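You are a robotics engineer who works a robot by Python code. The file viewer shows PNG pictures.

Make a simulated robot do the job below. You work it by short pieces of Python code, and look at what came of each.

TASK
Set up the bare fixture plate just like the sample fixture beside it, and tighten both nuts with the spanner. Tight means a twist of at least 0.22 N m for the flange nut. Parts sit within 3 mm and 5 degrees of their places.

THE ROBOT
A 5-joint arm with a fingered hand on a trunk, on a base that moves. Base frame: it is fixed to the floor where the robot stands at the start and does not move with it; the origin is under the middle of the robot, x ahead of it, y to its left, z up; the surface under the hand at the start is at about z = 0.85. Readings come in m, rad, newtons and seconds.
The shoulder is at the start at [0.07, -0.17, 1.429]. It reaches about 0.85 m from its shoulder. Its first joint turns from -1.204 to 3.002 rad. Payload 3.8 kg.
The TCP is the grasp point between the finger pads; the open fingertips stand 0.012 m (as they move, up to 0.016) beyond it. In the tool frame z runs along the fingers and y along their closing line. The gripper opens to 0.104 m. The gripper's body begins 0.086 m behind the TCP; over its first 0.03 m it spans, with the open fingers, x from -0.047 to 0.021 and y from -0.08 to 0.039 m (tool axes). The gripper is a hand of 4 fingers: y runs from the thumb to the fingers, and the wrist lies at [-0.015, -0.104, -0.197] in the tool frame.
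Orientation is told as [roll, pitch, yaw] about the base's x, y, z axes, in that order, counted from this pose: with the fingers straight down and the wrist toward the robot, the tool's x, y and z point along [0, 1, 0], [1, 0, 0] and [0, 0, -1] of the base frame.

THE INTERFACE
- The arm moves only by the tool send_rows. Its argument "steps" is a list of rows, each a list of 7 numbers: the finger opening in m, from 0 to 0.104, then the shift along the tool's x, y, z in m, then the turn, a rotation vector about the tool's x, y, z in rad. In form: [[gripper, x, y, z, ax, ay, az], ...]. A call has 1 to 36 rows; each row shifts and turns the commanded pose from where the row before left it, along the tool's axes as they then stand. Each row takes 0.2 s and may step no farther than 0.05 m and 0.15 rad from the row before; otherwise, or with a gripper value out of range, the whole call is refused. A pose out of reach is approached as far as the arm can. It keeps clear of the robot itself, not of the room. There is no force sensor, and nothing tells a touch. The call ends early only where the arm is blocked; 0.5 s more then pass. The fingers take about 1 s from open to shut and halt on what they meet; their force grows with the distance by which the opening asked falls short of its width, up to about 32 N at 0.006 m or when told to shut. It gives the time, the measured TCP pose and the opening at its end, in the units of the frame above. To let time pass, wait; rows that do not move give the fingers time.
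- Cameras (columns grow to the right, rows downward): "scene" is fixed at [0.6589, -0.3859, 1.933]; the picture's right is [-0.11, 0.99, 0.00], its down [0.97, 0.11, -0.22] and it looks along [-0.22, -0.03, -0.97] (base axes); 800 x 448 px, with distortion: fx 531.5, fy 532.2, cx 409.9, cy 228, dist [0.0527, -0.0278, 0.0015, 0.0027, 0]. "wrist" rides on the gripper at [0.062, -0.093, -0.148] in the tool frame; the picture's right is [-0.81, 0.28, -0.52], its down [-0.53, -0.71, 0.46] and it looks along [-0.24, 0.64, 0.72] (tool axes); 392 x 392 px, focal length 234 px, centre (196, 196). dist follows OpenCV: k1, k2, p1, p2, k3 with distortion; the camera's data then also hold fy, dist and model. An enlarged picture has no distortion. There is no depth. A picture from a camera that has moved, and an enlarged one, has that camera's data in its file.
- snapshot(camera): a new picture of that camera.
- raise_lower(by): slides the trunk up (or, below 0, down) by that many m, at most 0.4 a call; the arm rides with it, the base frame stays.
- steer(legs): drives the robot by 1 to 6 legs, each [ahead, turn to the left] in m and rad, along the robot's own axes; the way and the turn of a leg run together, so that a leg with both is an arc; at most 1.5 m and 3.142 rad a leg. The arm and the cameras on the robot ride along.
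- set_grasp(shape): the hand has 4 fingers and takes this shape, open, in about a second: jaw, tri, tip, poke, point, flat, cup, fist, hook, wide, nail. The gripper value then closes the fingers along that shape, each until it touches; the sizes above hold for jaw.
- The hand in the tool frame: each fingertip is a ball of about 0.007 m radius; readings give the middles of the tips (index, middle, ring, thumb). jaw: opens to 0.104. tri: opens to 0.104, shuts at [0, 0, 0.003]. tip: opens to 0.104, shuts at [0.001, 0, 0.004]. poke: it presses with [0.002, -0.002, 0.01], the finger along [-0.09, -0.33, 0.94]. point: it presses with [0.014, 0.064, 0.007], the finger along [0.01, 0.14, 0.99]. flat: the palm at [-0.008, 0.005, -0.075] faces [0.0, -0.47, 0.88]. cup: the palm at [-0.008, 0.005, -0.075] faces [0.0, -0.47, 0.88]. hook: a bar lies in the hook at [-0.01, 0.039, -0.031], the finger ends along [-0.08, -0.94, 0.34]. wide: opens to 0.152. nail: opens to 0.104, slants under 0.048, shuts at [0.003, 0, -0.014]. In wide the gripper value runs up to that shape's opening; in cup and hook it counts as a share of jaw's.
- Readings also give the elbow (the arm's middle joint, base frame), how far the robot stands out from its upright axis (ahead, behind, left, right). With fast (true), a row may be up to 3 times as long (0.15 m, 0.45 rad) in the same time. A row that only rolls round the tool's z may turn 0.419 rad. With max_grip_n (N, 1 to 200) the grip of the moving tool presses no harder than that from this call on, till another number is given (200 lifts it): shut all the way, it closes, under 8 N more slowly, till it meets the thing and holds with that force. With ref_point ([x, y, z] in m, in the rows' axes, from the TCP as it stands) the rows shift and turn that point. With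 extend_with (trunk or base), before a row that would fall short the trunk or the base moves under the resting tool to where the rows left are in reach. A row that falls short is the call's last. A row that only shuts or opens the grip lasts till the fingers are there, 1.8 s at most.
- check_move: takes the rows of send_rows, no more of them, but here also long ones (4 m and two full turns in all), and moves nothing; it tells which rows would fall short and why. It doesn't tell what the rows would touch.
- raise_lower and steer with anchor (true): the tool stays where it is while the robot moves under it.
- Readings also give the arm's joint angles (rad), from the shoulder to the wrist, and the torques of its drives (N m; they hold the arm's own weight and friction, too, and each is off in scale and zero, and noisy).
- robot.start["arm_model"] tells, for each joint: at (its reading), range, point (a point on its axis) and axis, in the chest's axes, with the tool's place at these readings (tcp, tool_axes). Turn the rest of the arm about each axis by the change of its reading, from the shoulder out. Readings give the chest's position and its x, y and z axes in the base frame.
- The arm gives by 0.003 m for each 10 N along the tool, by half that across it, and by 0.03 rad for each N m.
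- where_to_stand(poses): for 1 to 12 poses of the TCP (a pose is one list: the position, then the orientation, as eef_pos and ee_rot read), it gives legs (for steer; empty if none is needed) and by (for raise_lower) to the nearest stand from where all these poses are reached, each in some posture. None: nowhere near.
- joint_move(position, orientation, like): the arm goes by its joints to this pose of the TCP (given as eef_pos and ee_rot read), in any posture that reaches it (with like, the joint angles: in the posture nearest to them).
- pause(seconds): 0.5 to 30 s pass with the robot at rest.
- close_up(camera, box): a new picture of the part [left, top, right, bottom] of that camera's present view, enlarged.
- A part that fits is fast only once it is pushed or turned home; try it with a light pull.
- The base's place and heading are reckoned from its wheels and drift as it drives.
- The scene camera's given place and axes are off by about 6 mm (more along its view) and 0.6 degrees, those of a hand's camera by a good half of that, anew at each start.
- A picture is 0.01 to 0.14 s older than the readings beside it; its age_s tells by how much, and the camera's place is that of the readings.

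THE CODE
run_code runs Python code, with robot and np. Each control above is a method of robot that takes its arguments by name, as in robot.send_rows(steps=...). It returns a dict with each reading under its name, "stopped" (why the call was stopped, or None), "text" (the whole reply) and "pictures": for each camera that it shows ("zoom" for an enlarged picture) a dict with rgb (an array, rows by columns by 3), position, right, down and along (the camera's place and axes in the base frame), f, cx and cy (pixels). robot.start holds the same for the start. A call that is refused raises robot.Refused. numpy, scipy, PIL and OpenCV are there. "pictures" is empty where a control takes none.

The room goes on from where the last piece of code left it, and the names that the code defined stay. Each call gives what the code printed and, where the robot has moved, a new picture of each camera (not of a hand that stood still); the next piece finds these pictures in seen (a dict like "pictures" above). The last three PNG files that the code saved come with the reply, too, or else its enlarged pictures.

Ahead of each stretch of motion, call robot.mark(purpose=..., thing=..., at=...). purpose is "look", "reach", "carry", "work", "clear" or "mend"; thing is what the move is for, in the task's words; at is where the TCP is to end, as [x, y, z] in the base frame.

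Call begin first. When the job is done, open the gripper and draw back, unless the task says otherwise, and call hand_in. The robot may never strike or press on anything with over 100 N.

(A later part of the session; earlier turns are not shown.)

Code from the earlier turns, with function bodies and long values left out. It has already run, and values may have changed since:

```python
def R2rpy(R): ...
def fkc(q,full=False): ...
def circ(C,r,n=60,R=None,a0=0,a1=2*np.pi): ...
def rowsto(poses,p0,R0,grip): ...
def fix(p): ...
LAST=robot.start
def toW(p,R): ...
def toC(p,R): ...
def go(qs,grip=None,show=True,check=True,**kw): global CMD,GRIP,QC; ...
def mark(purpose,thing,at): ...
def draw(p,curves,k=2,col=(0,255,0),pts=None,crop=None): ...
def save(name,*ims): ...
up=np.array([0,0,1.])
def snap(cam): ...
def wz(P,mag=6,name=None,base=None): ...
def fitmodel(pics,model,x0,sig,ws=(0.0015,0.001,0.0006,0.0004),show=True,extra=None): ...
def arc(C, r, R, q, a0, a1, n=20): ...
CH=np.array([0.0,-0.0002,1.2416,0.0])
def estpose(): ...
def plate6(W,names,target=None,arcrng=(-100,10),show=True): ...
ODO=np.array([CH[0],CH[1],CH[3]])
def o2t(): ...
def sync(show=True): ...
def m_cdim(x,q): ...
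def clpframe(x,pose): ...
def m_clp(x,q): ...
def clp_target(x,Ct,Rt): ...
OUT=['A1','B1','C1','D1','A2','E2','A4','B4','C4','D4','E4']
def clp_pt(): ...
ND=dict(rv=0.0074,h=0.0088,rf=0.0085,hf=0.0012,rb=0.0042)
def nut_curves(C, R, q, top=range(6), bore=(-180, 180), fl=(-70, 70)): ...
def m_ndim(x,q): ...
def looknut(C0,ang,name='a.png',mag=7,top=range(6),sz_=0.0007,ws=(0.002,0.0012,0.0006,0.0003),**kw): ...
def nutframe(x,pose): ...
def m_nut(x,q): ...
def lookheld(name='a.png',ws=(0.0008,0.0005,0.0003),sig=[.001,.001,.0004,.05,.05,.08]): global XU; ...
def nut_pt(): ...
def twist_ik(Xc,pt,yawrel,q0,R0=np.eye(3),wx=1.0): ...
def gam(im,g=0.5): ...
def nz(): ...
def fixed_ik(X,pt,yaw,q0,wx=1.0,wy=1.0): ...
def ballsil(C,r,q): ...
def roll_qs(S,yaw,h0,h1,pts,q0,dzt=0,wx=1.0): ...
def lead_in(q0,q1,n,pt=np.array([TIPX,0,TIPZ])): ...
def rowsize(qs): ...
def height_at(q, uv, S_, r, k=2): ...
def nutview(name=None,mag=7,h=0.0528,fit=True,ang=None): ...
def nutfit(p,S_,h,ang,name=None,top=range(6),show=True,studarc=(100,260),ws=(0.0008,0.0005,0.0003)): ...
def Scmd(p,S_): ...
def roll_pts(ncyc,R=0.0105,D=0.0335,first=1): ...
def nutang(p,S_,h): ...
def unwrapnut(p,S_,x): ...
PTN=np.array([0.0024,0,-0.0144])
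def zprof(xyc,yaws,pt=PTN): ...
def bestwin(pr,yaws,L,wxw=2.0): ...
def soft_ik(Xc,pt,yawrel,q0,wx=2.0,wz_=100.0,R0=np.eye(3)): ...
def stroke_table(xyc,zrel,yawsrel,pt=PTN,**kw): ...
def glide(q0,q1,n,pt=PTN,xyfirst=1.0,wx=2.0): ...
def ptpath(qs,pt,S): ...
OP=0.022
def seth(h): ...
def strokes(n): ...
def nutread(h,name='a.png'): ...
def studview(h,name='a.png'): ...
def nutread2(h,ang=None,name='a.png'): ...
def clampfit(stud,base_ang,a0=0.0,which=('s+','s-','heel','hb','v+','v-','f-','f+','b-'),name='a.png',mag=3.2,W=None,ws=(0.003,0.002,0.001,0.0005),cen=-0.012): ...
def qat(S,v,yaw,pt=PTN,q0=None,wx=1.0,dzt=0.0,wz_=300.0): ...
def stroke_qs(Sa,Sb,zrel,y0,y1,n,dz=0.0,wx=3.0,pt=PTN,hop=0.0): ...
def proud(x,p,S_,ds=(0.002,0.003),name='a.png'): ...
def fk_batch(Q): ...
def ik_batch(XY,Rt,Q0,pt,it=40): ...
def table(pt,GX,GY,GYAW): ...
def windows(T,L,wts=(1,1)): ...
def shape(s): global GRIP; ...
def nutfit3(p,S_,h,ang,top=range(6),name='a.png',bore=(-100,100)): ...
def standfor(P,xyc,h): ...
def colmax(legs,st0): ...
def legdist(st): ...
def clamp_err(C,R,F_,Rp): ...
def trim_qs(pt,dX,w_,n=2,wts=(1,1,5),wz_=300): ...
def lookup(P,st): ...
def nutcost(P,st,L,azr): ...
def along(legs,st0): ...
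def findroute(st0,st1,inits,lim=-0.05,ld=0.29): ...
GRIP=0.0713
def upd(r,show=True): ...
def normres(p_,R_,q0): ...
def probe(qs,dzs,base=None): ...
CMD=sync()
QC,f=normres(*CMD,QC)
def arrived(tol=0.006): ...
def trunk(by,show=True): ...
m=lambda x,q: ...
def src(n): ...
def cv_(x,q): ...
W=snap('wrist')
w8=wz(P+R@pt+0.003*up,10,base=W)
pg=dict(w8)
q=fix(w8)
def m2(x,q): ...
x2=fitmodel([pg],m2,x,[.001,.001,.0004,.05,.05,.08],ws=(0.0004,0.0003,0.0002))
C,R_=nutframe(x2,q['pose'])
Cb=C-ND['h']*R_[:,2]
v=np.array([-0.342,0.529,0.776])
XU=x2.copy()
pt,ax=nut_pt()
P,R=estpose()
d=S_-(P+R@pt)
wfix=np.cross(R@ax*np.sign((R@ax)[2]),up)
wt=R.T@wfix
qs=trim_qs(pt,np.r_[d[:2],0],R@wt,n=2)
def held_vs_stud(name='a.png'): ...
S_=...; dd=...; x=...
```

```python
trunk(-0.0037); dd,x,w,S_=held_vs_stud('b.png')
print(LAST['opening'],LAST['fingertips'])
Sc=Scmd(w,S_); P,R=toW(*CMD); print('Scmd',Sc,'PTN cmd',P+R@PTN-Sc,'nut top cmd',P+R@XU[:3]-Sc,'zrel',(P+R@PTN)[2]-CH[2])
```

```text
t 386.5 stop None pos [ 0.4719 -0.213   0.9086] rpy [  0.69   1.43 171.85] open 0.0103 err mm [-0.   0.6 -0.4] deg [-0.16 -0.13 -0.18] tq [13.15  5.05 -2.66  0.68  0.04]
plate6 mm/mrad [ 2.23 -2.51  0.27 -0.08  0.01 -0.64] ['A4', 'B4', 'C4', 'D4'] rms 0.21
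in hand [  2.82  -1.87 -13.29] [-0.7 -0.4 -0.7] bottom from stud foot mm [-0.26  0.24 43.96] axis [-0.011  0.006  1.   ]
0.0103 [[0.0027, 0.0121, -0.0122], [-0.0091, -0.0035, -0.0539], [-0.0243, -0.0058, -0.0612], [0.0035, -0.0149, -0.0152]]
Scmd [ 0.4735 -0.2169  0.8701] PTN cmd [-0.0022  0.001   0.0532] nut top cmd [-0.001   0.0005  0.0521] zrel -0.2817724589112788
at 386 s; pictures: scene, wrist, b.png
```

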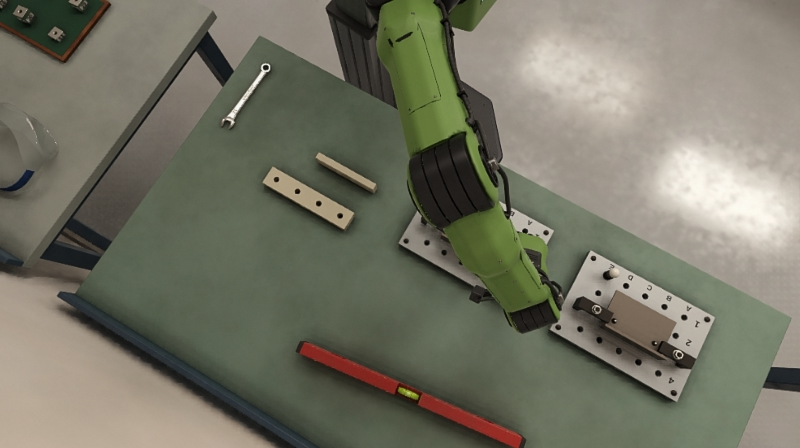

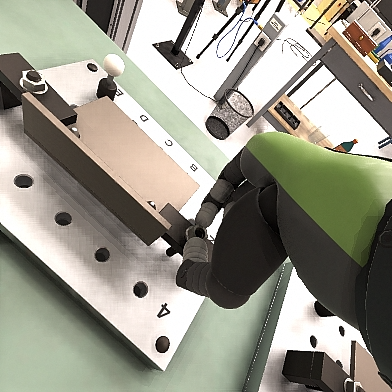

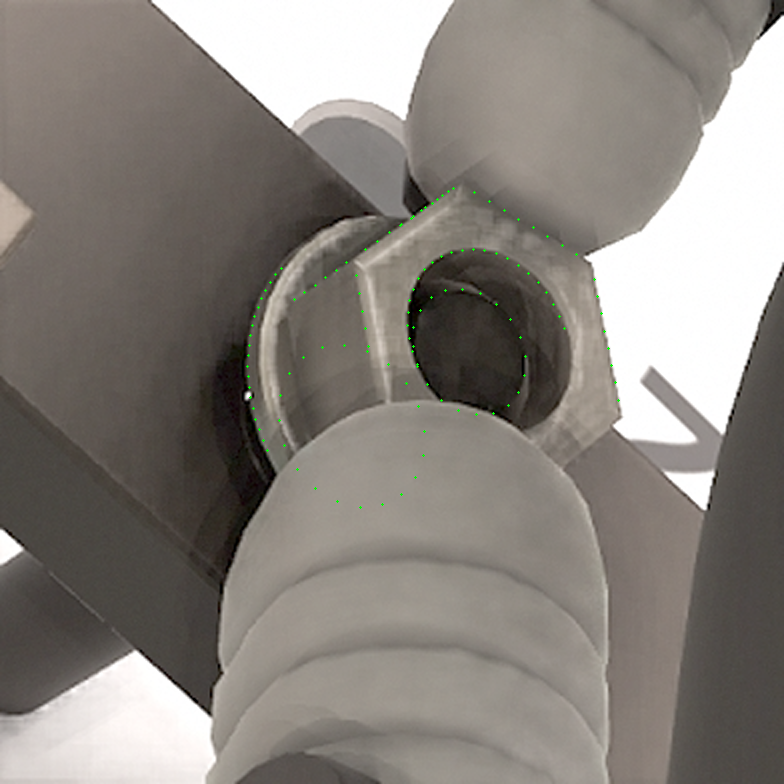

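```python
pn=x[:3].copy(); P,R=toW(*CMD); X=P+R@pn; print(X-Sc)
Sq=np.r_[X[:2],Sc[2]]
qs,info=stroke_qs(Sq,Sq,X[2]-CH[2],172.03,138,4,dz=-0.0003,pt=pn); print(info.round(2)); print(rowsize(qs[1:]),probe(qs[1:],[-0.002,0,0.002]))
ptpath(qs[:2],pn,Sq)
```

```text
[-0.0004  0.0003  0.0522]
[[172.03   1.18  -0.79   0.01]
 [166.07   1.45  -2.3    0.01]
 [155.01   0.85  -2.82   0.01]
 [143.96   0.08  -0.42   0.  ]
 [138.    -0.24   1.54  -0.  ]]
(np.float64(0.0009), np.float64(0.198)) ['-2:ok', '0:ok', '2:ok']
   [-0.  -0.  52.2] [ -0.8   1.2 172. ]
   [-0.  -0.  52.1] [ -2.3   1.4 166. ]
at 386 s; pictures: scene, wrist
```

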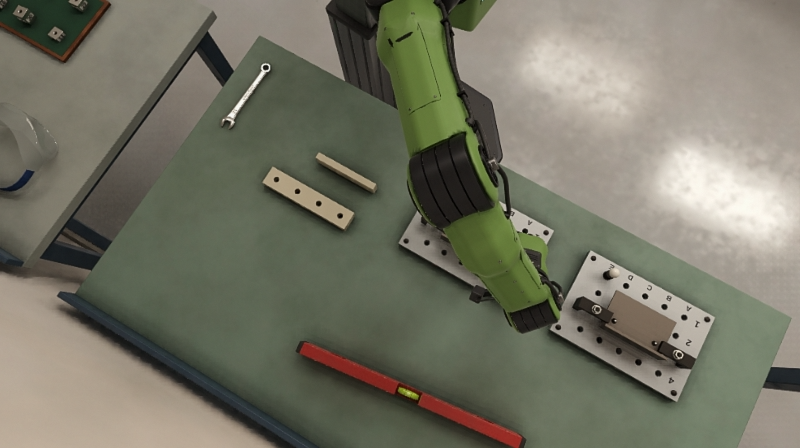

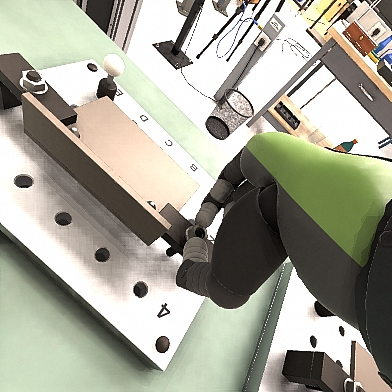

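```python
mark('work','second flange nut',[0.500,-0.184,0.908])
qs,info=stroke_qs(Sq,Sq,X[2]-CH[2],172.03,138,4,dz=-0.0003,pt=pn,wx=2); print(info.round(2))
r=go(qs[1:]+[qs[-1]],grip=[0,0,0,0,OP],fast=True,max_grip_n=7); print(r['opening'],r['fingertips'])
p,pe,S_=studview(0.0523); x=nutfit3(p,S_,0.0523,48+3,name='a.png'); Sb=Scmd(p,S_); print('Scmd',Sb,'first',Sc)
```

```text
[[172.03   1.21  -0.36   0.  ]
 [166.07   1.65  -1.15   0.01]
 [155.01   1.23  -1.8    0.01]
 [143.96   0.14  -0.32   0.  ]
 [138.    -0.44   1.26  -0.  ]]
t 388.5 stop None pos [ 0.4738 -0.2127  0.9087] rpy [  1.15  -0.34 137.76] open 0.0217 err mm [0.4 0.7 0. ] deg [ 0.02 -0.15 -0.24] tq [10.08  7.9  -1.57  0.38  0.07]
0.0217 [[0.0018, 0.0177, -0.0145], [-0.0089, -0.0045, -0.048], [-0.0244, -0.0076, -0.0561], [0.0022, -0.019, -0.0151]]
by plate: top 52.80 side [-0.01 -0.  ] angle 5.7
Scmd [ 0.4729 -0.2171  0.8695] first [ 0.4735 -0.2169  0.8701]
at 388 s; pictures: scene, wrist, a.png
```

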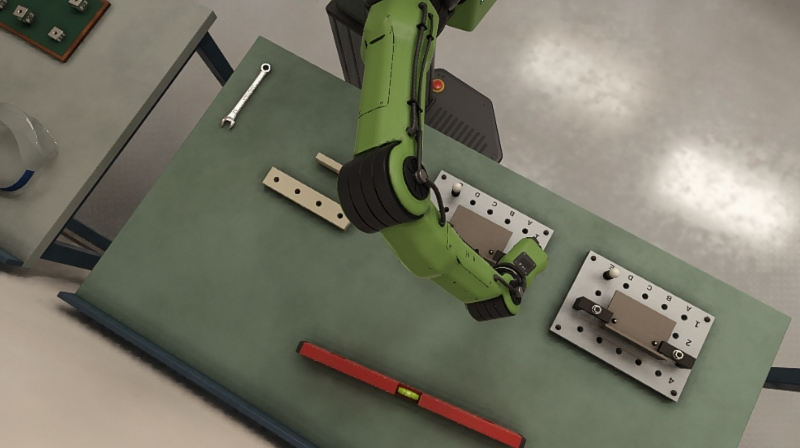

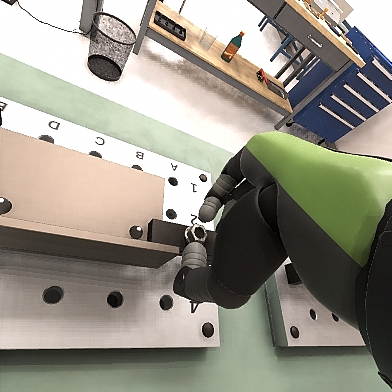

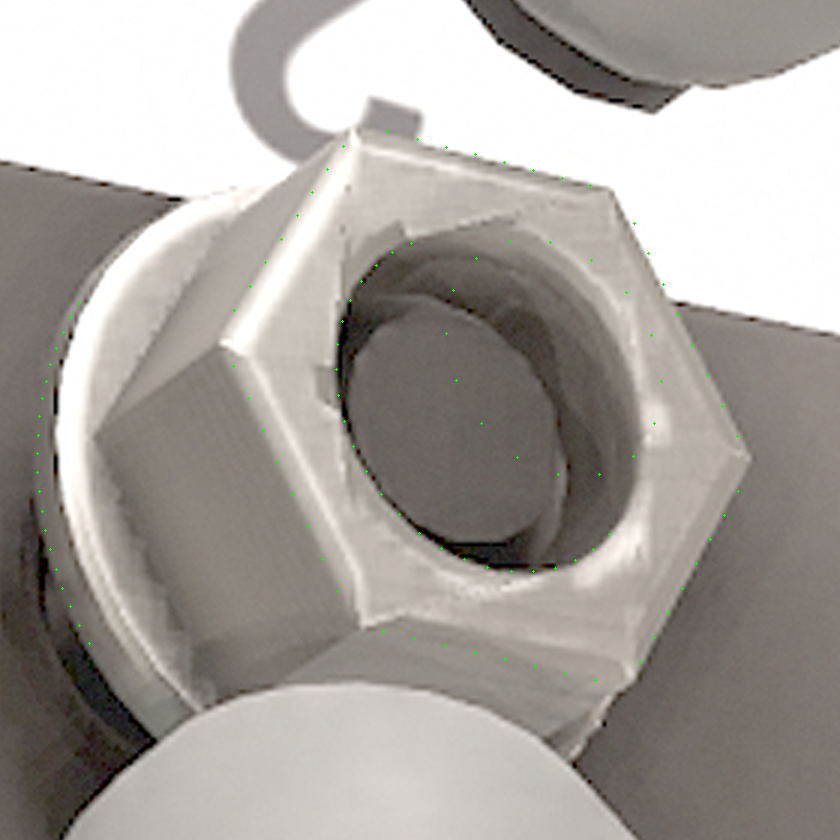

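```python
Y0,Y1=189,138
Sa=np.array([0.4737,-0.2168,0.8701])
def zr_for(h,S): return S[2]+h-CH[2]
def mk(h,y0,y1,Sa,Sb,n=3,pt=PTN,hop=0.0,dh=-0.0002,wx=2.0):
    qs,info=stroke_qs(Sa,Sb,zr_for(h,Sa),y0,y1,n,dz=Sb[2]-Sa[2]+dh,wx=wx,pt=pt,hop=hop); return qs,info
qs,info=mk(0.0516,Y0,Y1,Sa,Sb); print(info.round(2)); print(np.array(qs).round(3))
bk=qs[::-1]; print(rowsize(bk[1:]),probe(bk[1:],[-0.002,0,0.002]))
P,R=toW(*CMD); print((P+R@PTN-Sb)*1e3)
```

```text
[[189.    -2.39  -2.2   -0.01]
 [173.89   1.01  -0.12   0.  ]
 [153.11   1.03  -1.6    0.01]
 [138.    -0.52   1.46  -0.  ]]
[[-1.06   2.505  1.421  1.205  0.414]
 [-0.989  2.437  1.517  1.042  0.646]
 [-0.887  2.288  1.642  0.823  0.896]
 [-0.845  2.205  1.687  0.722  1.111]]
(np.float64(0.0025), np.float64(0.363)) ['-2:ok', '0:ok', '2:ok']
[-0.831   2.0685 53.5994]
at 388 s; pictures: scene, wrist
```

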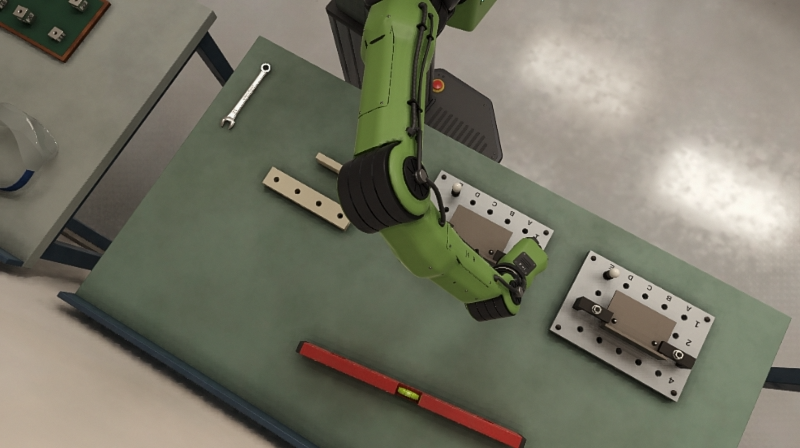

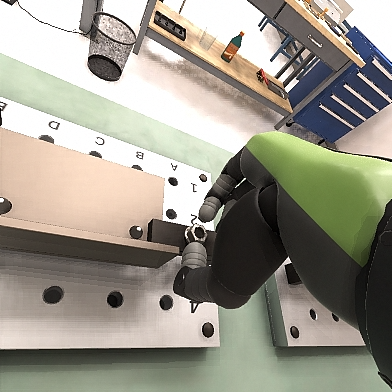

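```python
PT2=np.array([0.0026,-0.0009,-0.0144])
qs,info=mk(0.0516,Y0,Y1,Sa,Sb,pt=PT2)
r=go(qs[::-1][1:],grip=OP,fast=True)
p,pe,S_=studview(0.0525); x=nutfit3(p,S_,0.0525,5.7,name='a.png'); print('Scmd',Scmd(p,S_),'Sa',Sa)
P,R=p['pose']; print('nut top in tool',R.T@(S_+x[:3]-P)*1e3,LAST['fingertips'])
```

```text
t 389.7 stop None pos [ 0.4714 -0.2148  0.9082] rpy [  -2.01   -2.29 -171.13] open 0.022 err mm [-0.4 -0.8  0.7] deg [-0.17 -0.13 -0.16] tq [13.64  4.36 -2.26  0.56  0.11]
by plate: top 52.71 side [0.01 0.02] angle 7.4
Scmd [ 0.4735 -0.216   0.8696] Sa [ 0.4737 -0.2168  0.8701]
nut top in tool [  1.7492  -0.8199 -14.9684] [[0.0018, 0.0177, -0.0145], [-0.0083, -0.0035, -0.0468], [-0.0244, -0.0076, -0.0561], [0.0022, -0.019, -0.0151]]
at 390 s; pictures: scene, wrist, a.png
```

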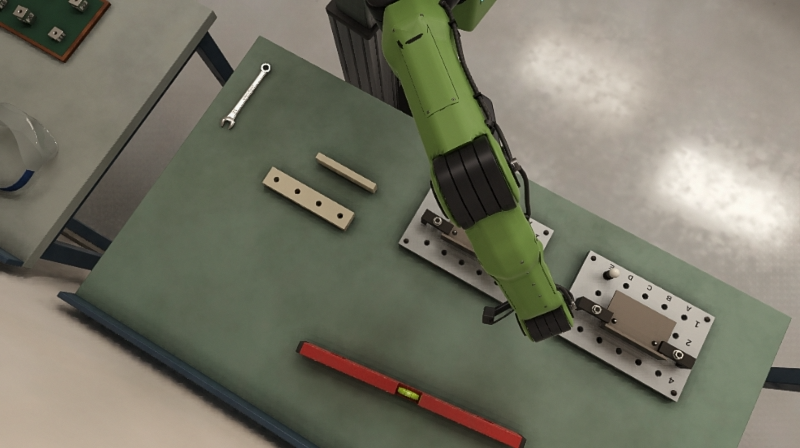

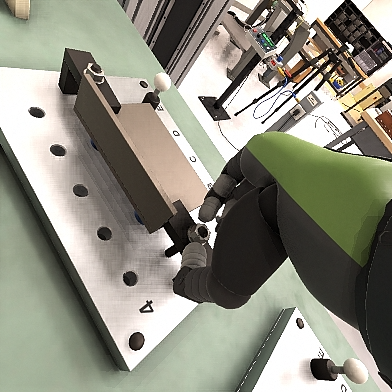

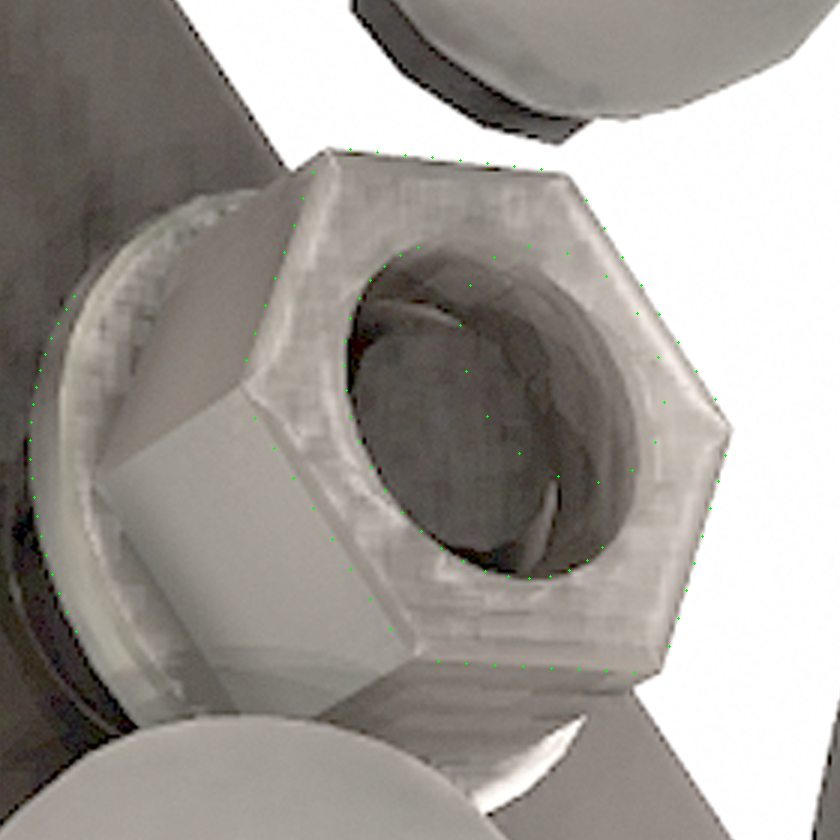

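```python
Sa=np.array([0.4735,-0.2160,0.8696])
def strokes2(n,h0,y0=None,y1=None,pt=None,hop=0.0,dh=-0.000208,endopen=False):
    y0=y0 or Y0; y1=y1 or Y1; pt=PT2 if pt is None else pt
    qs=[];g=[]
    for i in range(n):
        h=h0+i*dh; tw,_=mk(h,y0,y1,Sa,Sb,n=4,pt=pt,dh=dh); bk,_=mk(h+dh,y0,y1,Sa,Sb,n=3,pt=pt,hop=hop,dh=0.0); bk=bk[::-1]
        if i>0: tw[0]=qs[-1]
        elif np.linalg.norm(fkc(tw[0])[0]-CMD[0])>0.0003: qs+=[tw[0]]; g+=[OP]
        else: tw[0]=QC
        qs+=tw+[tw[-1]]; g+=[0]*len(tw)+[OP]
        if not(endopen and i==n-1): qs+=bk[1:]; g+=[OP]*3
    return go(qs,grip=g,fast=True)
r=strokes2(2,0.0513)
p,pe,S_=studview(0.0522); x=nutfit3(p,S_,0.0522,54,name='a.png'); print('Scmd',Scmd(p,S_),'Sa',Sa)
P,R=p['pose']; print('nut top in tool',R.T@(S_+x[:3]-P)*1e3,LAST['fingertips'])
```

```text
t 397.2 stop None pos [ 0.4716 -0.2122  0.9064] rpy [  -1.89   -1.95 -170.9 ] open 0.0229 err mm [0.  0.9 0.2] deg [-0.05 -0.17  0.08] tq [13.05  3.93 -2.72  0.74  0.05]
by plate: top 52.45 side [-0.02 -0.04] angle 37.3
Scmd [ 0.4739 -0.2166  0.8703] Sa [ 0.4735 -0.216   0.8696]
nut top in tool [  3.1888  -1.0887 -16.7539] [[0.0018, 0.0177, -0.0145], [-0.008, -0.0043, -0.0464], [-0.0244, -0.0076, -0.0561], [0.0022, -0.019, -0.0151]]
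at 397 s; pictures: scene, wrist, a.png
```

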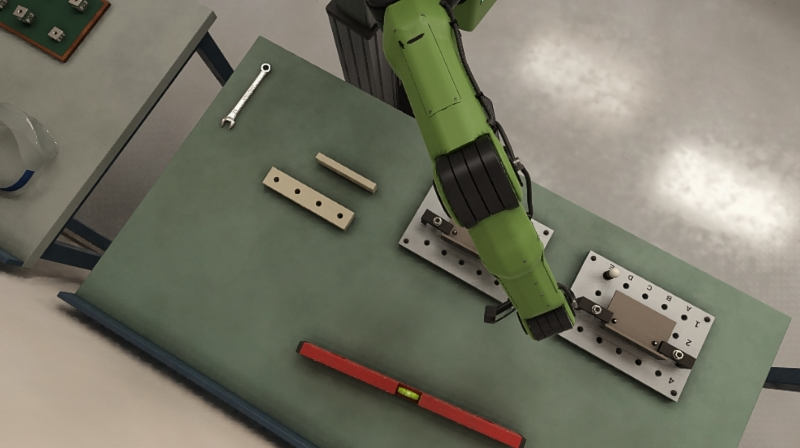

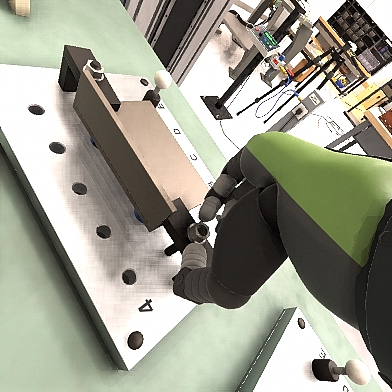

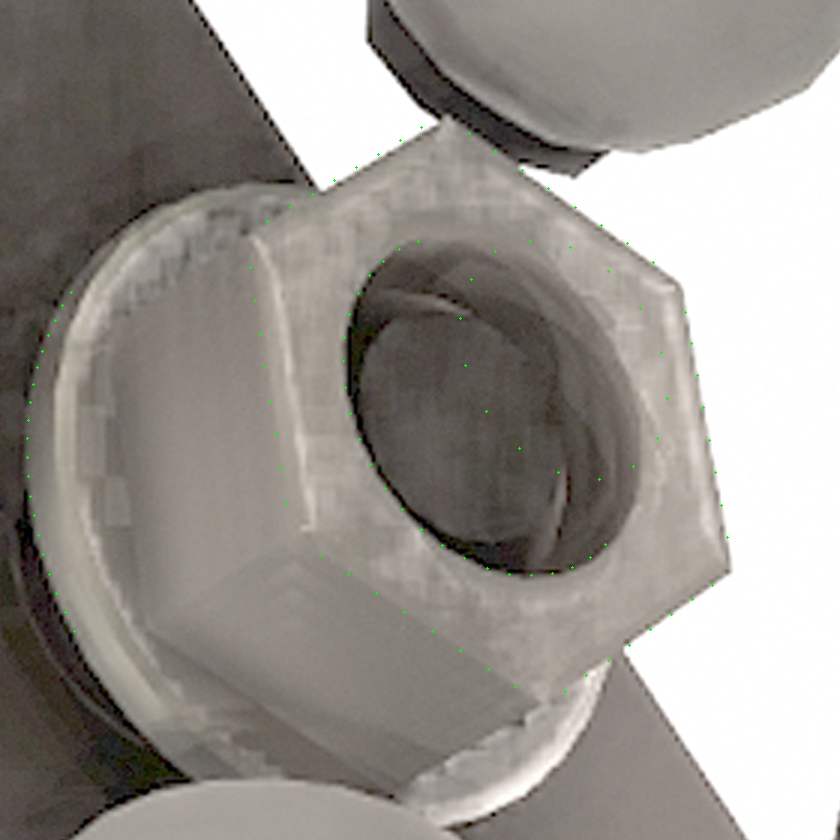

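```python
def readnut(h,ang):
    p,pe,S_=studview(h); best=None
    h_,a_=nutang(p,S_,h)
    x=nutfit3(p,S_,h,np.degrees(a_) if ang is None else ang,name='a.png'); P,R=p['pose']; print('Scmd-Sa',((Scmd(p,S_)-Sa)*1e3).round(1),'nut top in tool',(R.T@(S_+x[:3]-P)*1e3).round(1),'nutang',round(np.degrees(a_)%60,1))
    return x,p,S_
r=strokes2(4,0.0513)
x,p,S_=readnut(0.0516,None)
```

```text
t 410.3 stop None pos [ 0.4727 -0.2123  0.9066] rpy [ -0.17   1.6  174.02] open 0.0209 err mm [-0.4  1.3  1. ] deg [-0.01 -0.23  0.14] tq [12.79  5.76 -2.36  0.48  0.11]
t 411.0 stop None pos [ 0.4715 -0.2114  0.9071] rpy [  -1.72   -1.89 -170.95] open 0.0209 err mm [-0.1  1.8  1.3] deg [-0.18 -0.21  0.03] tq [12.86  4.06 -2.35  0.55  0.01]
by plate: top 51.77 side [-0.01 -0.02] angle 34.9
Scmd-Sa [ 0.5 -2.5 -0.6] nut top in tool [  5.1  -0.9 -15.2] nutang 36.0
at 411 s; pictures: scene, wrist, a.png
```

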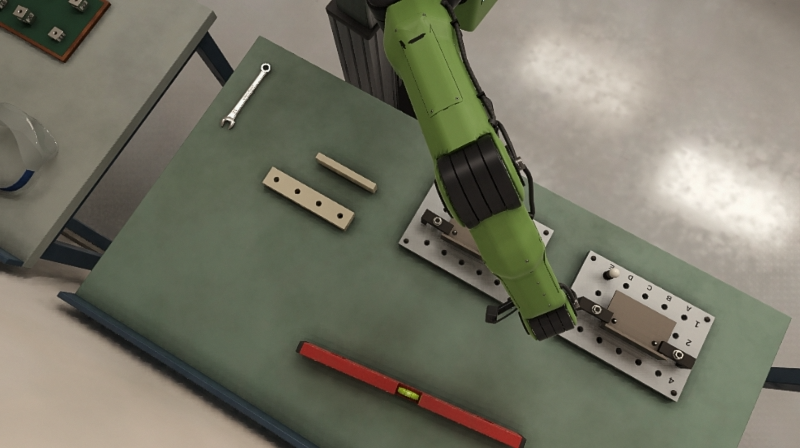

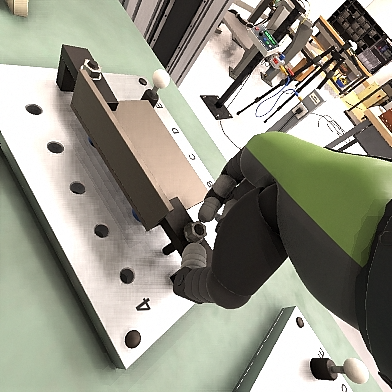

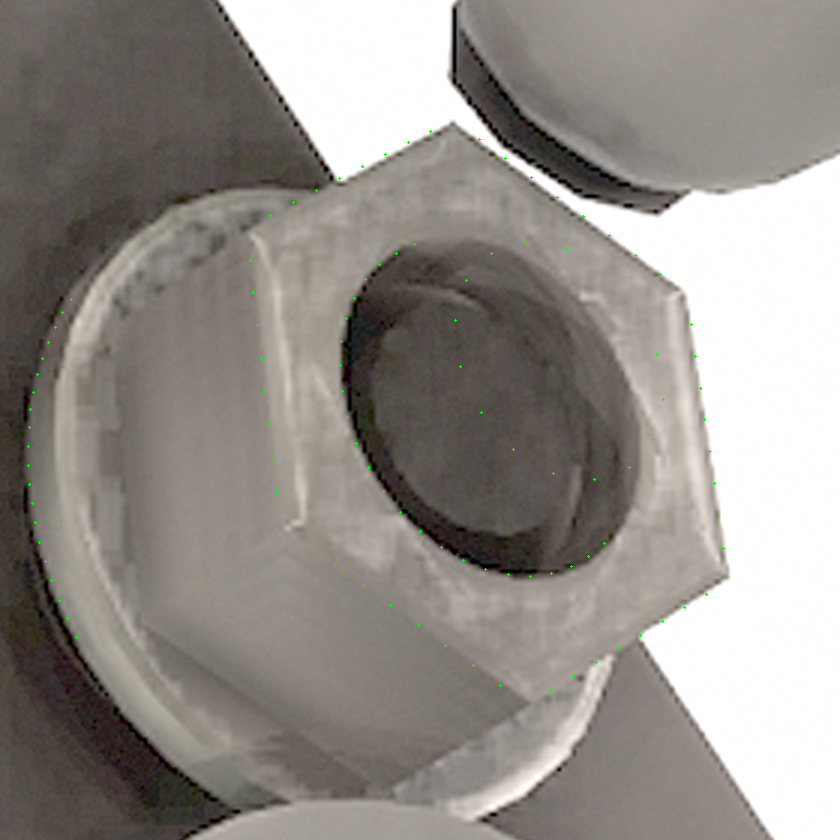

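```python
print(LAST['text']); print(QC,CH,ODO)
pc,Rc=sync(); print(normres(pc,Rc,QC))
x=clampfit('A3',-np.pi/2,0.0,name='a.png')
```

```text
time: 411.0
eef_pos: [0.4821, -0.1952, 0.9071]
ee_rot: [-0.03, -0.033, -2.929]
opening: 0.0209
shape: nail
fingertips: [[0.0027, 0.0181, -0.0134], [-0.0097, -0.0043, -0.0465], [-0.0249, -0.0071, -0.055], [0.0022, -0.019, -0.0151]]
joint angles: [-1.061, 2.517, 0.0, 1.426, 0.0, 1.194, 0.424]
joint torques: [12.86, 4.06, 0.17, -2.35, -0.05, 0.55, 0.01]
elbow: [0.471, -0.3104, 1.3165]
joints allow a turn about the tool's z of: [0.0, 0.0]
trunk travel left (down, up): [-0.658, 0.282]
robot x, y, heading: [-0.0039, -0.4394, 1.122]
stands out: [0.571, 0.272, 0.309, 0.476]
chest position: [-0.0033, -0.4392, 1.2069]
chest axes: [[0.4409, 0.8975, -0.0009], [-0.8975, 0.4409, -0.0003], [0.0002, 0.0009, 1.0]]
[-1.0617  2.5112  1.4261  1.1951  0.4188] [-0.0264 -0.4295  1.2051  1.0594] [-0.0031 -0.4402  1.1141]
sync d mm [0.09 1.37 0.63] deg [-0.172 -0.087 -0.009] [1. 1. 1.]
(array([-1.0582,  2.5138,  1.4322,  1.1897,  0.4226]), array([ 0.0001,  0.0001, -0.0001,  0.0001,  0.0001, -0.0001]))
clamp offset mm [ 1.56  0.03 -0.39] turn deg 1.83
at 411 s; pictures: scene, wrist, a.png
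```

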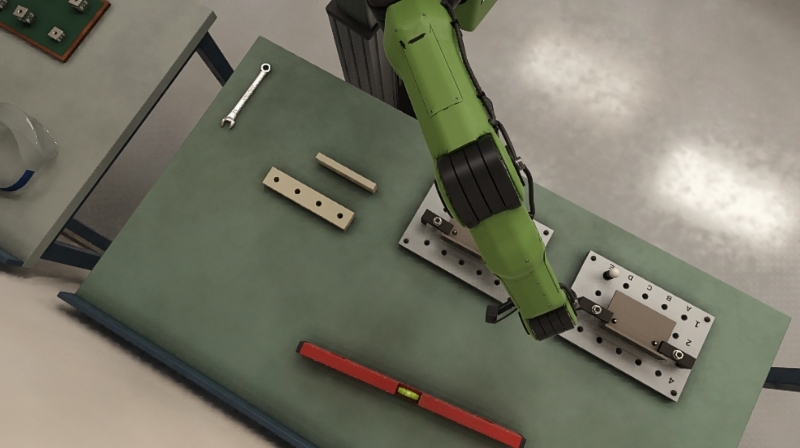

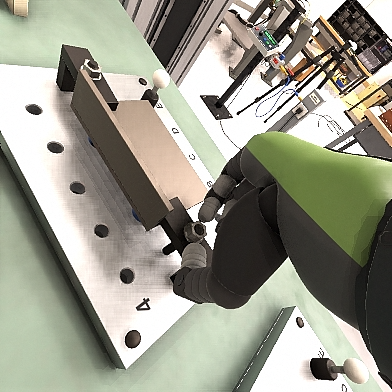

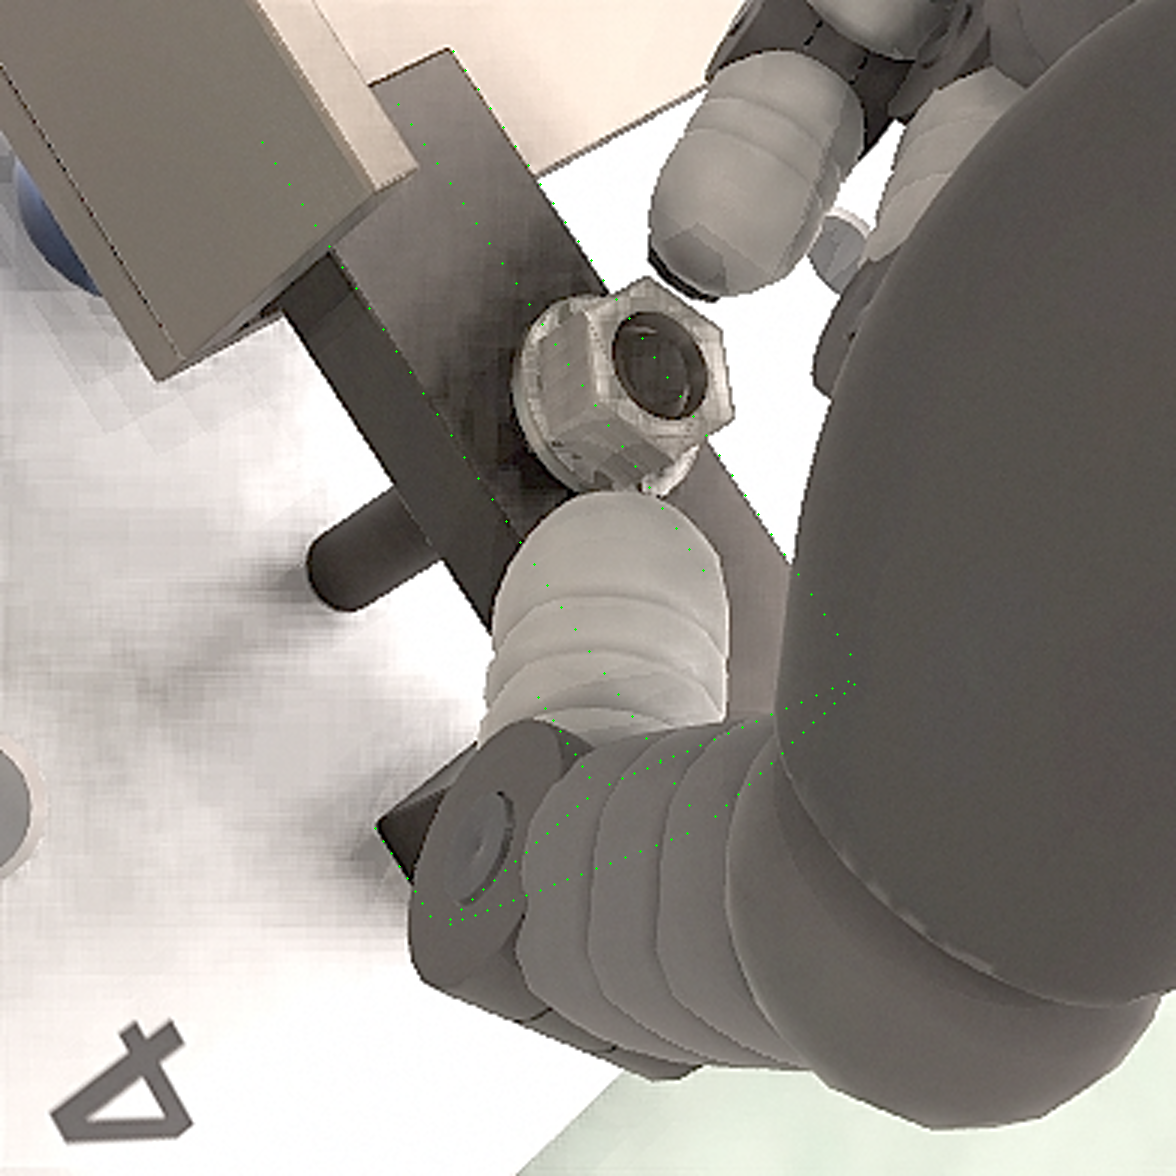

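```python
def resync():
    global CMD,QC
    CMD=sync(show=False); QC,f=normres(*CMD,QC)
resync(); p,pe,S_=studview(0.0516); print(Scmd(p,S_),Sa)
Sa=0.5*(Sa+Scmd(p,S_))
def strokes2(n,h0,y0=None,y1=None,pt=None,hop=0.0,dh=-0.00016,endopen=False):
    y0=y0 or Y0; y1=y1 or Y1; pt=PT2 if pt is None else pt
    qs=[];g=[]
    for i in range(n):
        h=h0+i*dh; tw,_=mk(h,y0,y1,Sa,Sb,n=3,pt=pt,dh=dh); bk,_=mk(h+dh,y0,y1,Sa,Sb,n=3,pt=pt,hop=hop,dh=0.0); bk=bk[::-1]
        if i>0: tw[0]=qs[-1]
        else: qs+=[tw[0]]; g+=[OP]
        qs+=tw+[tw[-1]]; g+=[0]*len(tw)+[OP]
        if not(endopen and i==n-1): qs+=bk[1:]; g+=[OP]*3
    r=go(qs,grip=g,fast=True); resync(); return r
r=strokes2(4,0.0506)
x,p,S_=readnut(0.0511,None)
```

```text
[ 0.4728 -0.2177  0.8696] [ 0.4735 -0.216   0.8696]
t 422.7 stop None pos [ 0.4738 -0.2147  0.908 ] rpy [ -1.26   1.66 160.22] open 0.0214 err mm [ 2.5 -0.7  2.7] deg [ -1.16  -3.83 -28.8 ] tq [11.26  6.17 -2.37  0.49  0.14]
Traceback (most recent call last):
  File "code237", line 16, in <module>
    r=strokes2(4,0.0506)
  File "code237", line 15, in strokes2
    r=go(qs,grip=g,fast=True); resync(); return r
  File "code19", line 47, in go
    r=robot.send_rows(steps=rows,**kw); QC=np.array(part[-1]); CMD=fkc(QC); GRIP=g[i:i+36][-1]; upd(r,show)
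                                                                                                ~~~^^^^^^^^
  File "code209", line 5, in upd
    if r.get('stopped') or 'out of reach' in r.get('text',''): raise Exception('MOVE ENDED SHORT: '+r['text'][-700:])
                                                               ^^^^^^^^^^^^^^^^^^^^^^^^^^^^^^^^^^^^^^^^^^^^^^^^^^^^^^
Exception: MOVE ENDED SHORT: [-0.0083, -0.0047, -0.0461], [-0.0249, -0.0071, -0.055], [0.0022, -0.019, -0.0151]]
joint angles: [-0.92, 2.342, 0.0, 1.609, 0.0, 0.887, 0.812]
joint torques: [11.26, 6.17, 0.02, -2.37, -0.07, 0.49, 0.14]
elbow: [0.4883, -0.3739, 1.326]
out of reach, approached as far as the arm can: row 32 (row 32: the arm can't take that pose from this posture; short by 0.002 m and 0.244 rad)
joints allow a turn about the tool's z of: [0.0, -0.175]
trunk travel left (down, up): [-0.658, 0.282]
robot x, y, heading: [-0.0039, -0.4394, 1.122]
stands out: [0.514, 0.272, 0.309, 0.495]
chest position: [-0.0036, -0.44, 1.2056]
chest axes: [[0.441, 0.8975, 0.0004], [-0.8975, 0.441, 0.0007], [0.0004, -0.0007, 1.0]]
at 423 s; pictures: scene, wrist, 2385_zoom.png, 2386_zoom.png, 2387_zoom.png
```

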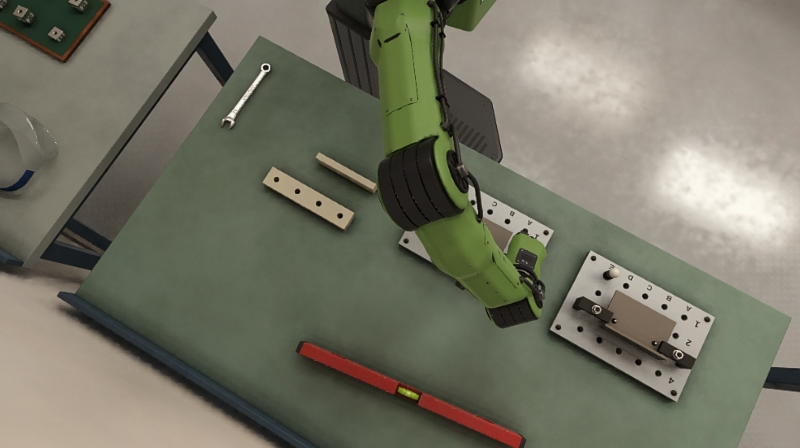

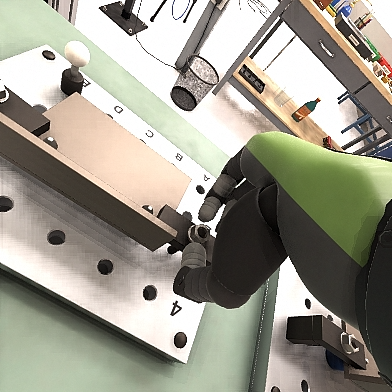

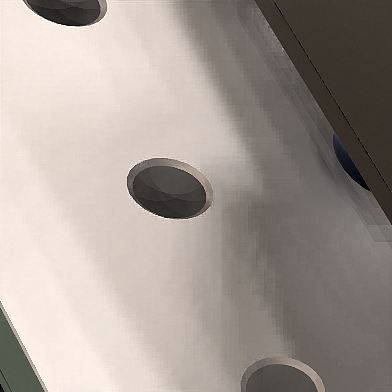

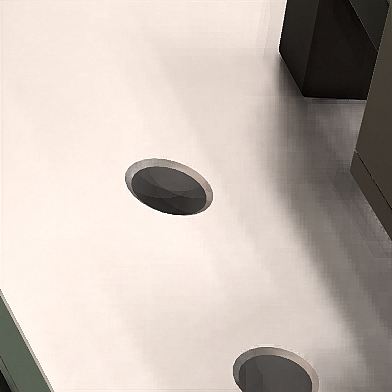

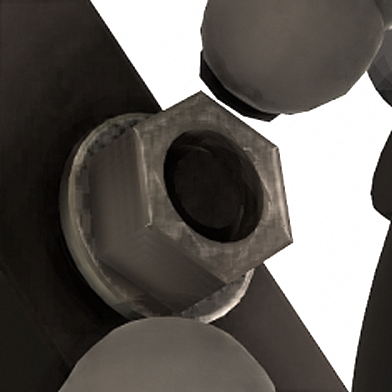

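```python
import inspect; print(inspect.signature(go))
resync(); print(toW(*CMD)[0],np.degrees(R2rpy(toW(*CMD)[1])),normres(*CMD,QC)[1])
x,p,S_=readnut(0.0511,None)
def stroke_rows(n,h0,y0=None,y1=None,pt=None,hop=0.0,dh=-0.00016,endopen=False,nt=4,nb=4,first=None):
    y0=y0 or Y0; y1=y1 or Y1; pt=PT2 if pt is None else pt
    qs=list(first or []);g=[OP]*len(qs)
    for i in range(n):
        h=h0+i*dh; tw,_=mk(h,y0,y1,Sa,Sb,n=nt,pt=pt,dh=dh); bk,_=mk(h+dh,y0,y1,Sa,Sb,n=nb,pt=pt,hop=hop,dh=0.0); bk=bk[::-1]
        if i>0: tw[0]=qs[-1]
        else: qs+=[tw[0]]; g+=[OP]
        qs+=tw+[tw[-1]]; g+=[0]*len(tw)+[OP]
        if not(endopen and i==n-1): qs+=bk[1:]; g+=[OP]*nb
    return qs,g
def probef(qs,dzs=(-0.002,-0.001,0,0.001,0.002)):
    out=[]
    for dz in dzs:
        poses=[(fkc(q)[0]+dz*up,fkc(q)[1]) for q in qs]
        t=robot.check_move(steps=rowsto(poses,*CMD,GRIP))['text']
        out.append('%.0f:%s'%(dz*1e3,'ok' if t.startswith('every') else t[22:t.index('(')].strip()))
    return out
first=mk(0.0501,160.2,189,Sa,Sa,n=3,pt=PT2,dh=0)[0][1:-1]
for nt in (3,4,5):
    qs,g=stroke_rows(2,0.0501,nt=nt,nb=nt,first=first); print(nt,len(qs),probef(qs))
```

```text
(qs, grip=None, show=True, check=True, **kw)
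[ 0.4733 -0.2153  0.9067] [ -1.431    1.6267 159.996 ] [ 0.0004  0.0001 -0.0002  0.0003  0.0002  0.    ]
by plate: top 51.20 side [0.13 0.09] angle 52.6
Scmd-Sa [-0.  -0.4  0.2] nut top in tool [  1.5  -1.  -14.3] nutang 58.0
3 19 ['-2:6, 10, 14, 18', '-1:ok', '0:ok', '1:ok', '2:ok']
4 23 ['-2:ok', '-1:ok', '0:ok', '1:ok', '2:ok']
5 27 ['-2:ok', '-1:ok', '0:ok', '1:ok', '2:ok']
at 423 s; pictures: scene, wrist, a.png
```

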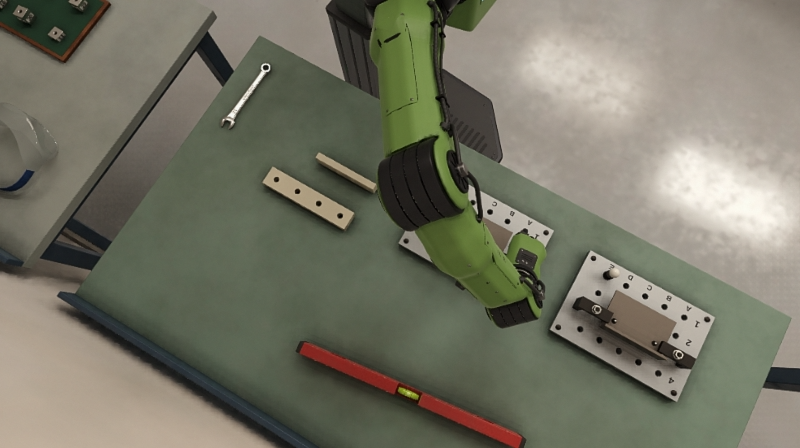

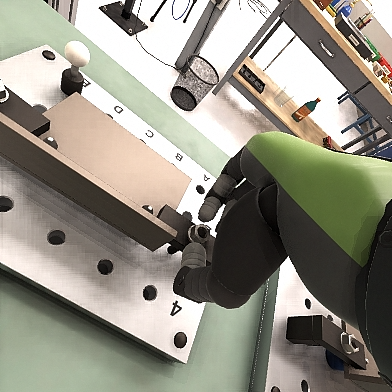

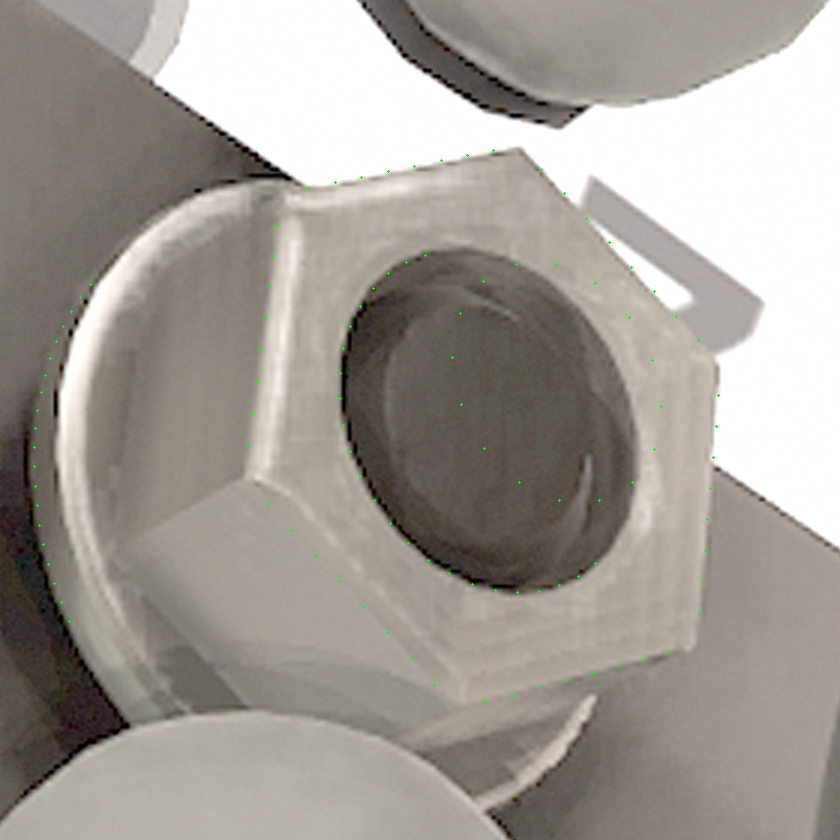

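```python
def run3(h0,n=3,first=None,**kw):
    qs,g=stroke_rows(n,h0,first=first,**kw); pr=probef(qs,(-0.001,0,0.001)); assert all('ok' in s for s in pr),pr
    r=go(qs,grip=g,fast=True); resync(); return r
run3(0.0501,first=first)
x,p,S_=readnut(0.0507,None)
```

```text
t 433.6 stop None pos [ 0.4711 -0.215   0.9058] rpy [  -2.23   -2.12 -171.01] open 0.0219 err mm [-0.1 -1.   0.8] deg [ 0.21 -0.03 -0.05] tq [13.49  4.83 -2.9   0.74  0.08]
by plate: top 50.76 side [0.01 0.03] angle 54.3
Scmd-Sa [0.1 1.  0.6] nut top in tool [  1.4  -1.4 -16.2] nutang 54.0
at 434 s; pictures: scene, wrist, a.png
```

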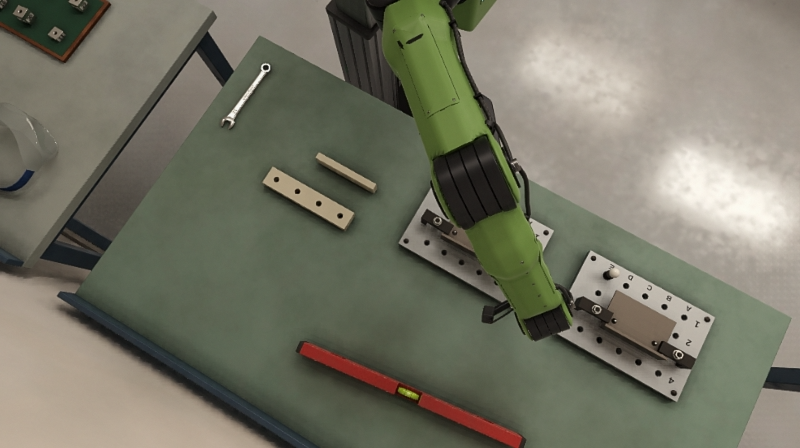

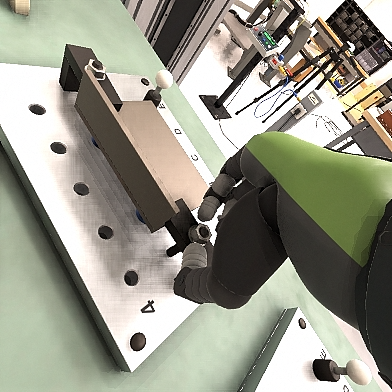

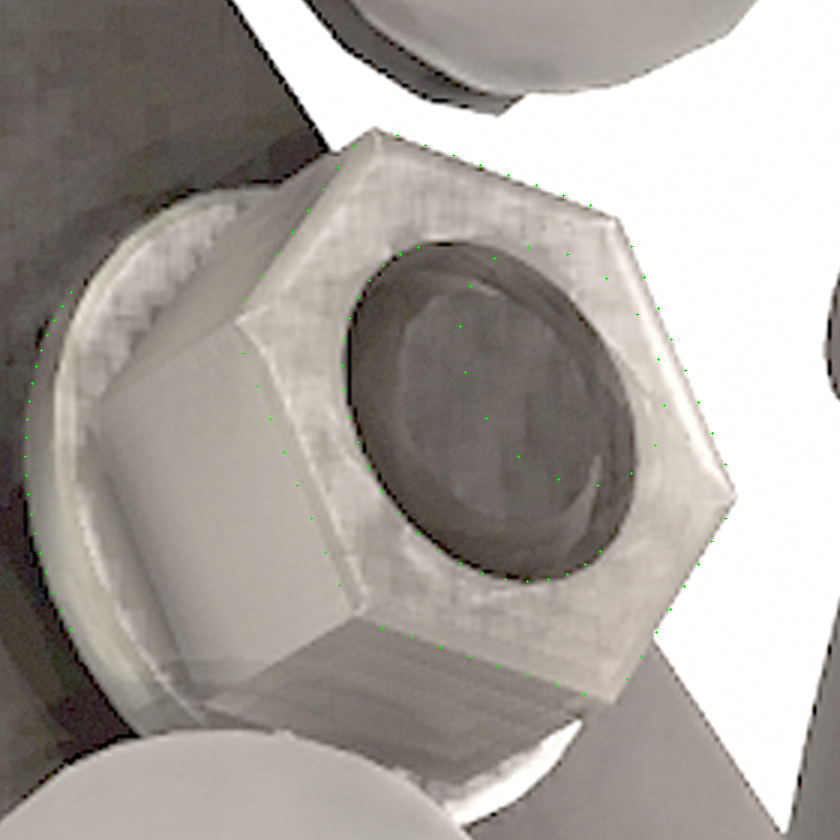

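```python
mark('reach','second flange nut',[0.484,-0.198,0.922])
PT3=np.array([0.0008,-0.0005,0.0038])
pr=zprof(toC(Sa,np.eye(3))[0][:2],list(np.arange(127,190,4.)-np.degrees(CH[3])),pt=PT3)
print([(int(y),round(a[1],3)) for y,a in zip(np.arange(127,190,4.),pr)])
for zr in (-0.297,-0.300,-0.303):
    qs,info=stroke_qs(Sa,Sb,zr,185,131,4,wx=2.0,pt=PT3); print(zr,info[:,1:3].round(1).tolist())
```

```text
[(127, np.float64(-0.325)), (131, np.float64(-0.32)), (135, np.float64(-0.314)), (139, np.float64(-0.309)), (143, np.float64(-0.305)), (147, np.float64(-0.3)), (151, np.float64(-0.296)), (155, np.float64(-0.293)), (159, np.float64(-0.291)), (163, np.float64(-0.29)), (167, np.float64(-0.291)), (171, np.float64(-0.294)), (175, np.float64(-0.298)), (179, np.float64(-0.305)), (183, np.float64(-0.314)), (187, np.float64(-0.324))]
-0.297 [[-2.4, -0.7], [-0.2, 0.1], [0.5, -0.8], [-0.7, 2.2], [-1.2, 5.3]]
-0.3 [[-2.1, -0.6], [0.1, -0.0], [0.7, -1.2], [-0.5, 1.6], [-1.1, 4.7]]
-0.303 [[-1.7, -0.6], [0.4, -0.1], [1.0, -1.7], [-0.3, 1.0], [-0.9, 4.0]]
at 434 s; pictures: none, as the robot has not moved
```

```python
trunk(0.043); shape('tip'); resync()
Y0,Y1=187,135; ZR=-0.305
tw,info=stroke_qs(Sa,Sb,ZR,Y0,Y1,4,wx=2.0,pt=PT3); print(info.round(1))
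P,R=toW(*CMD); print('now PT3',P+R@PT3-Sa,'-> ',(lambda a,b:a+b@PT3)(*toW(*fkc(tw[0])))-Sa)
go([tw[0]],grip=OP); resync()
P,R=toW(*CMD); trunk(Sa[2]+0.0530-(P+R@PT3)[2]); resync()
x,p,S_=readnut(0.0507,54); print(LAST['fingertips'])
```

```text
t 434.7 stop None pos [ 0.4721 -0.2143  0.9476] rpy [  -2.06   -2.35 -171.13] open 0.0219 err mm [ 1.1 -0.1 -0.3] deg [ 0.02  0.18 -0.15] tq [13.8   5.11 -2.5   0.76  0.12]
t 435.6 stop None pos [ 0.4718 -0.2142  0.9481] rpy [  -2.06   -2.35 -171.13] open 0.0928 err mm [0.9 0.  0.2] deg [ 0.02  0.18 -0.15] tq [13.26  4.7  -2.55  0.66  0.08]
[[187.   -2.1  -1.   -0. ]
 [177.9   0.2  -0.    0. ]
 [161.    1.4  -1.9   0. ]
 [144.1   0.1  -0.3   0. ]
 [135.   -0.6   2.2  -0. ]]
now PT3 [-0.002   0.0019  0.0751] ->  [0.     0.     0.0735]
t 436.6 stop None pos [ 0.4723 -0.2169  0.946 ] rpy [  -0.8    -1.95 -173.07] open 0.0632 err mm [-0.4 -0.7 -1. ] deg [-0.19 -0.17 -0.08] tq [13.8   4.14 -2.71  0.76  0.08]
t 438.1 stop None pos [ 0.4741 -0.216   0.9271] rpy [  -0.8    -1.95 -172.9 ] open 0.0227 err mm [0.9 0.2 0.7] deg [-0.19 -0.17  0.1 ] tq [12.78  3.93 -2.41  0.54  0.01]
by plate: top 50.68 side [0.04 0.08] angle 54.0
Scmd-Sa [ 0.3 -0.5  0.3] nut top in tool [ 0.2 -0.7  6.1] nutang 54.0
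[[-0.0006, 0.0176, 0.0026], [-0.0093, -0.0029, -0.0469], [-0.0255, -0.0073, -0.055], [-0.0001, -0.0189, 0.0033]]
at 438 s; pictures: scene, wrist, a.png
```

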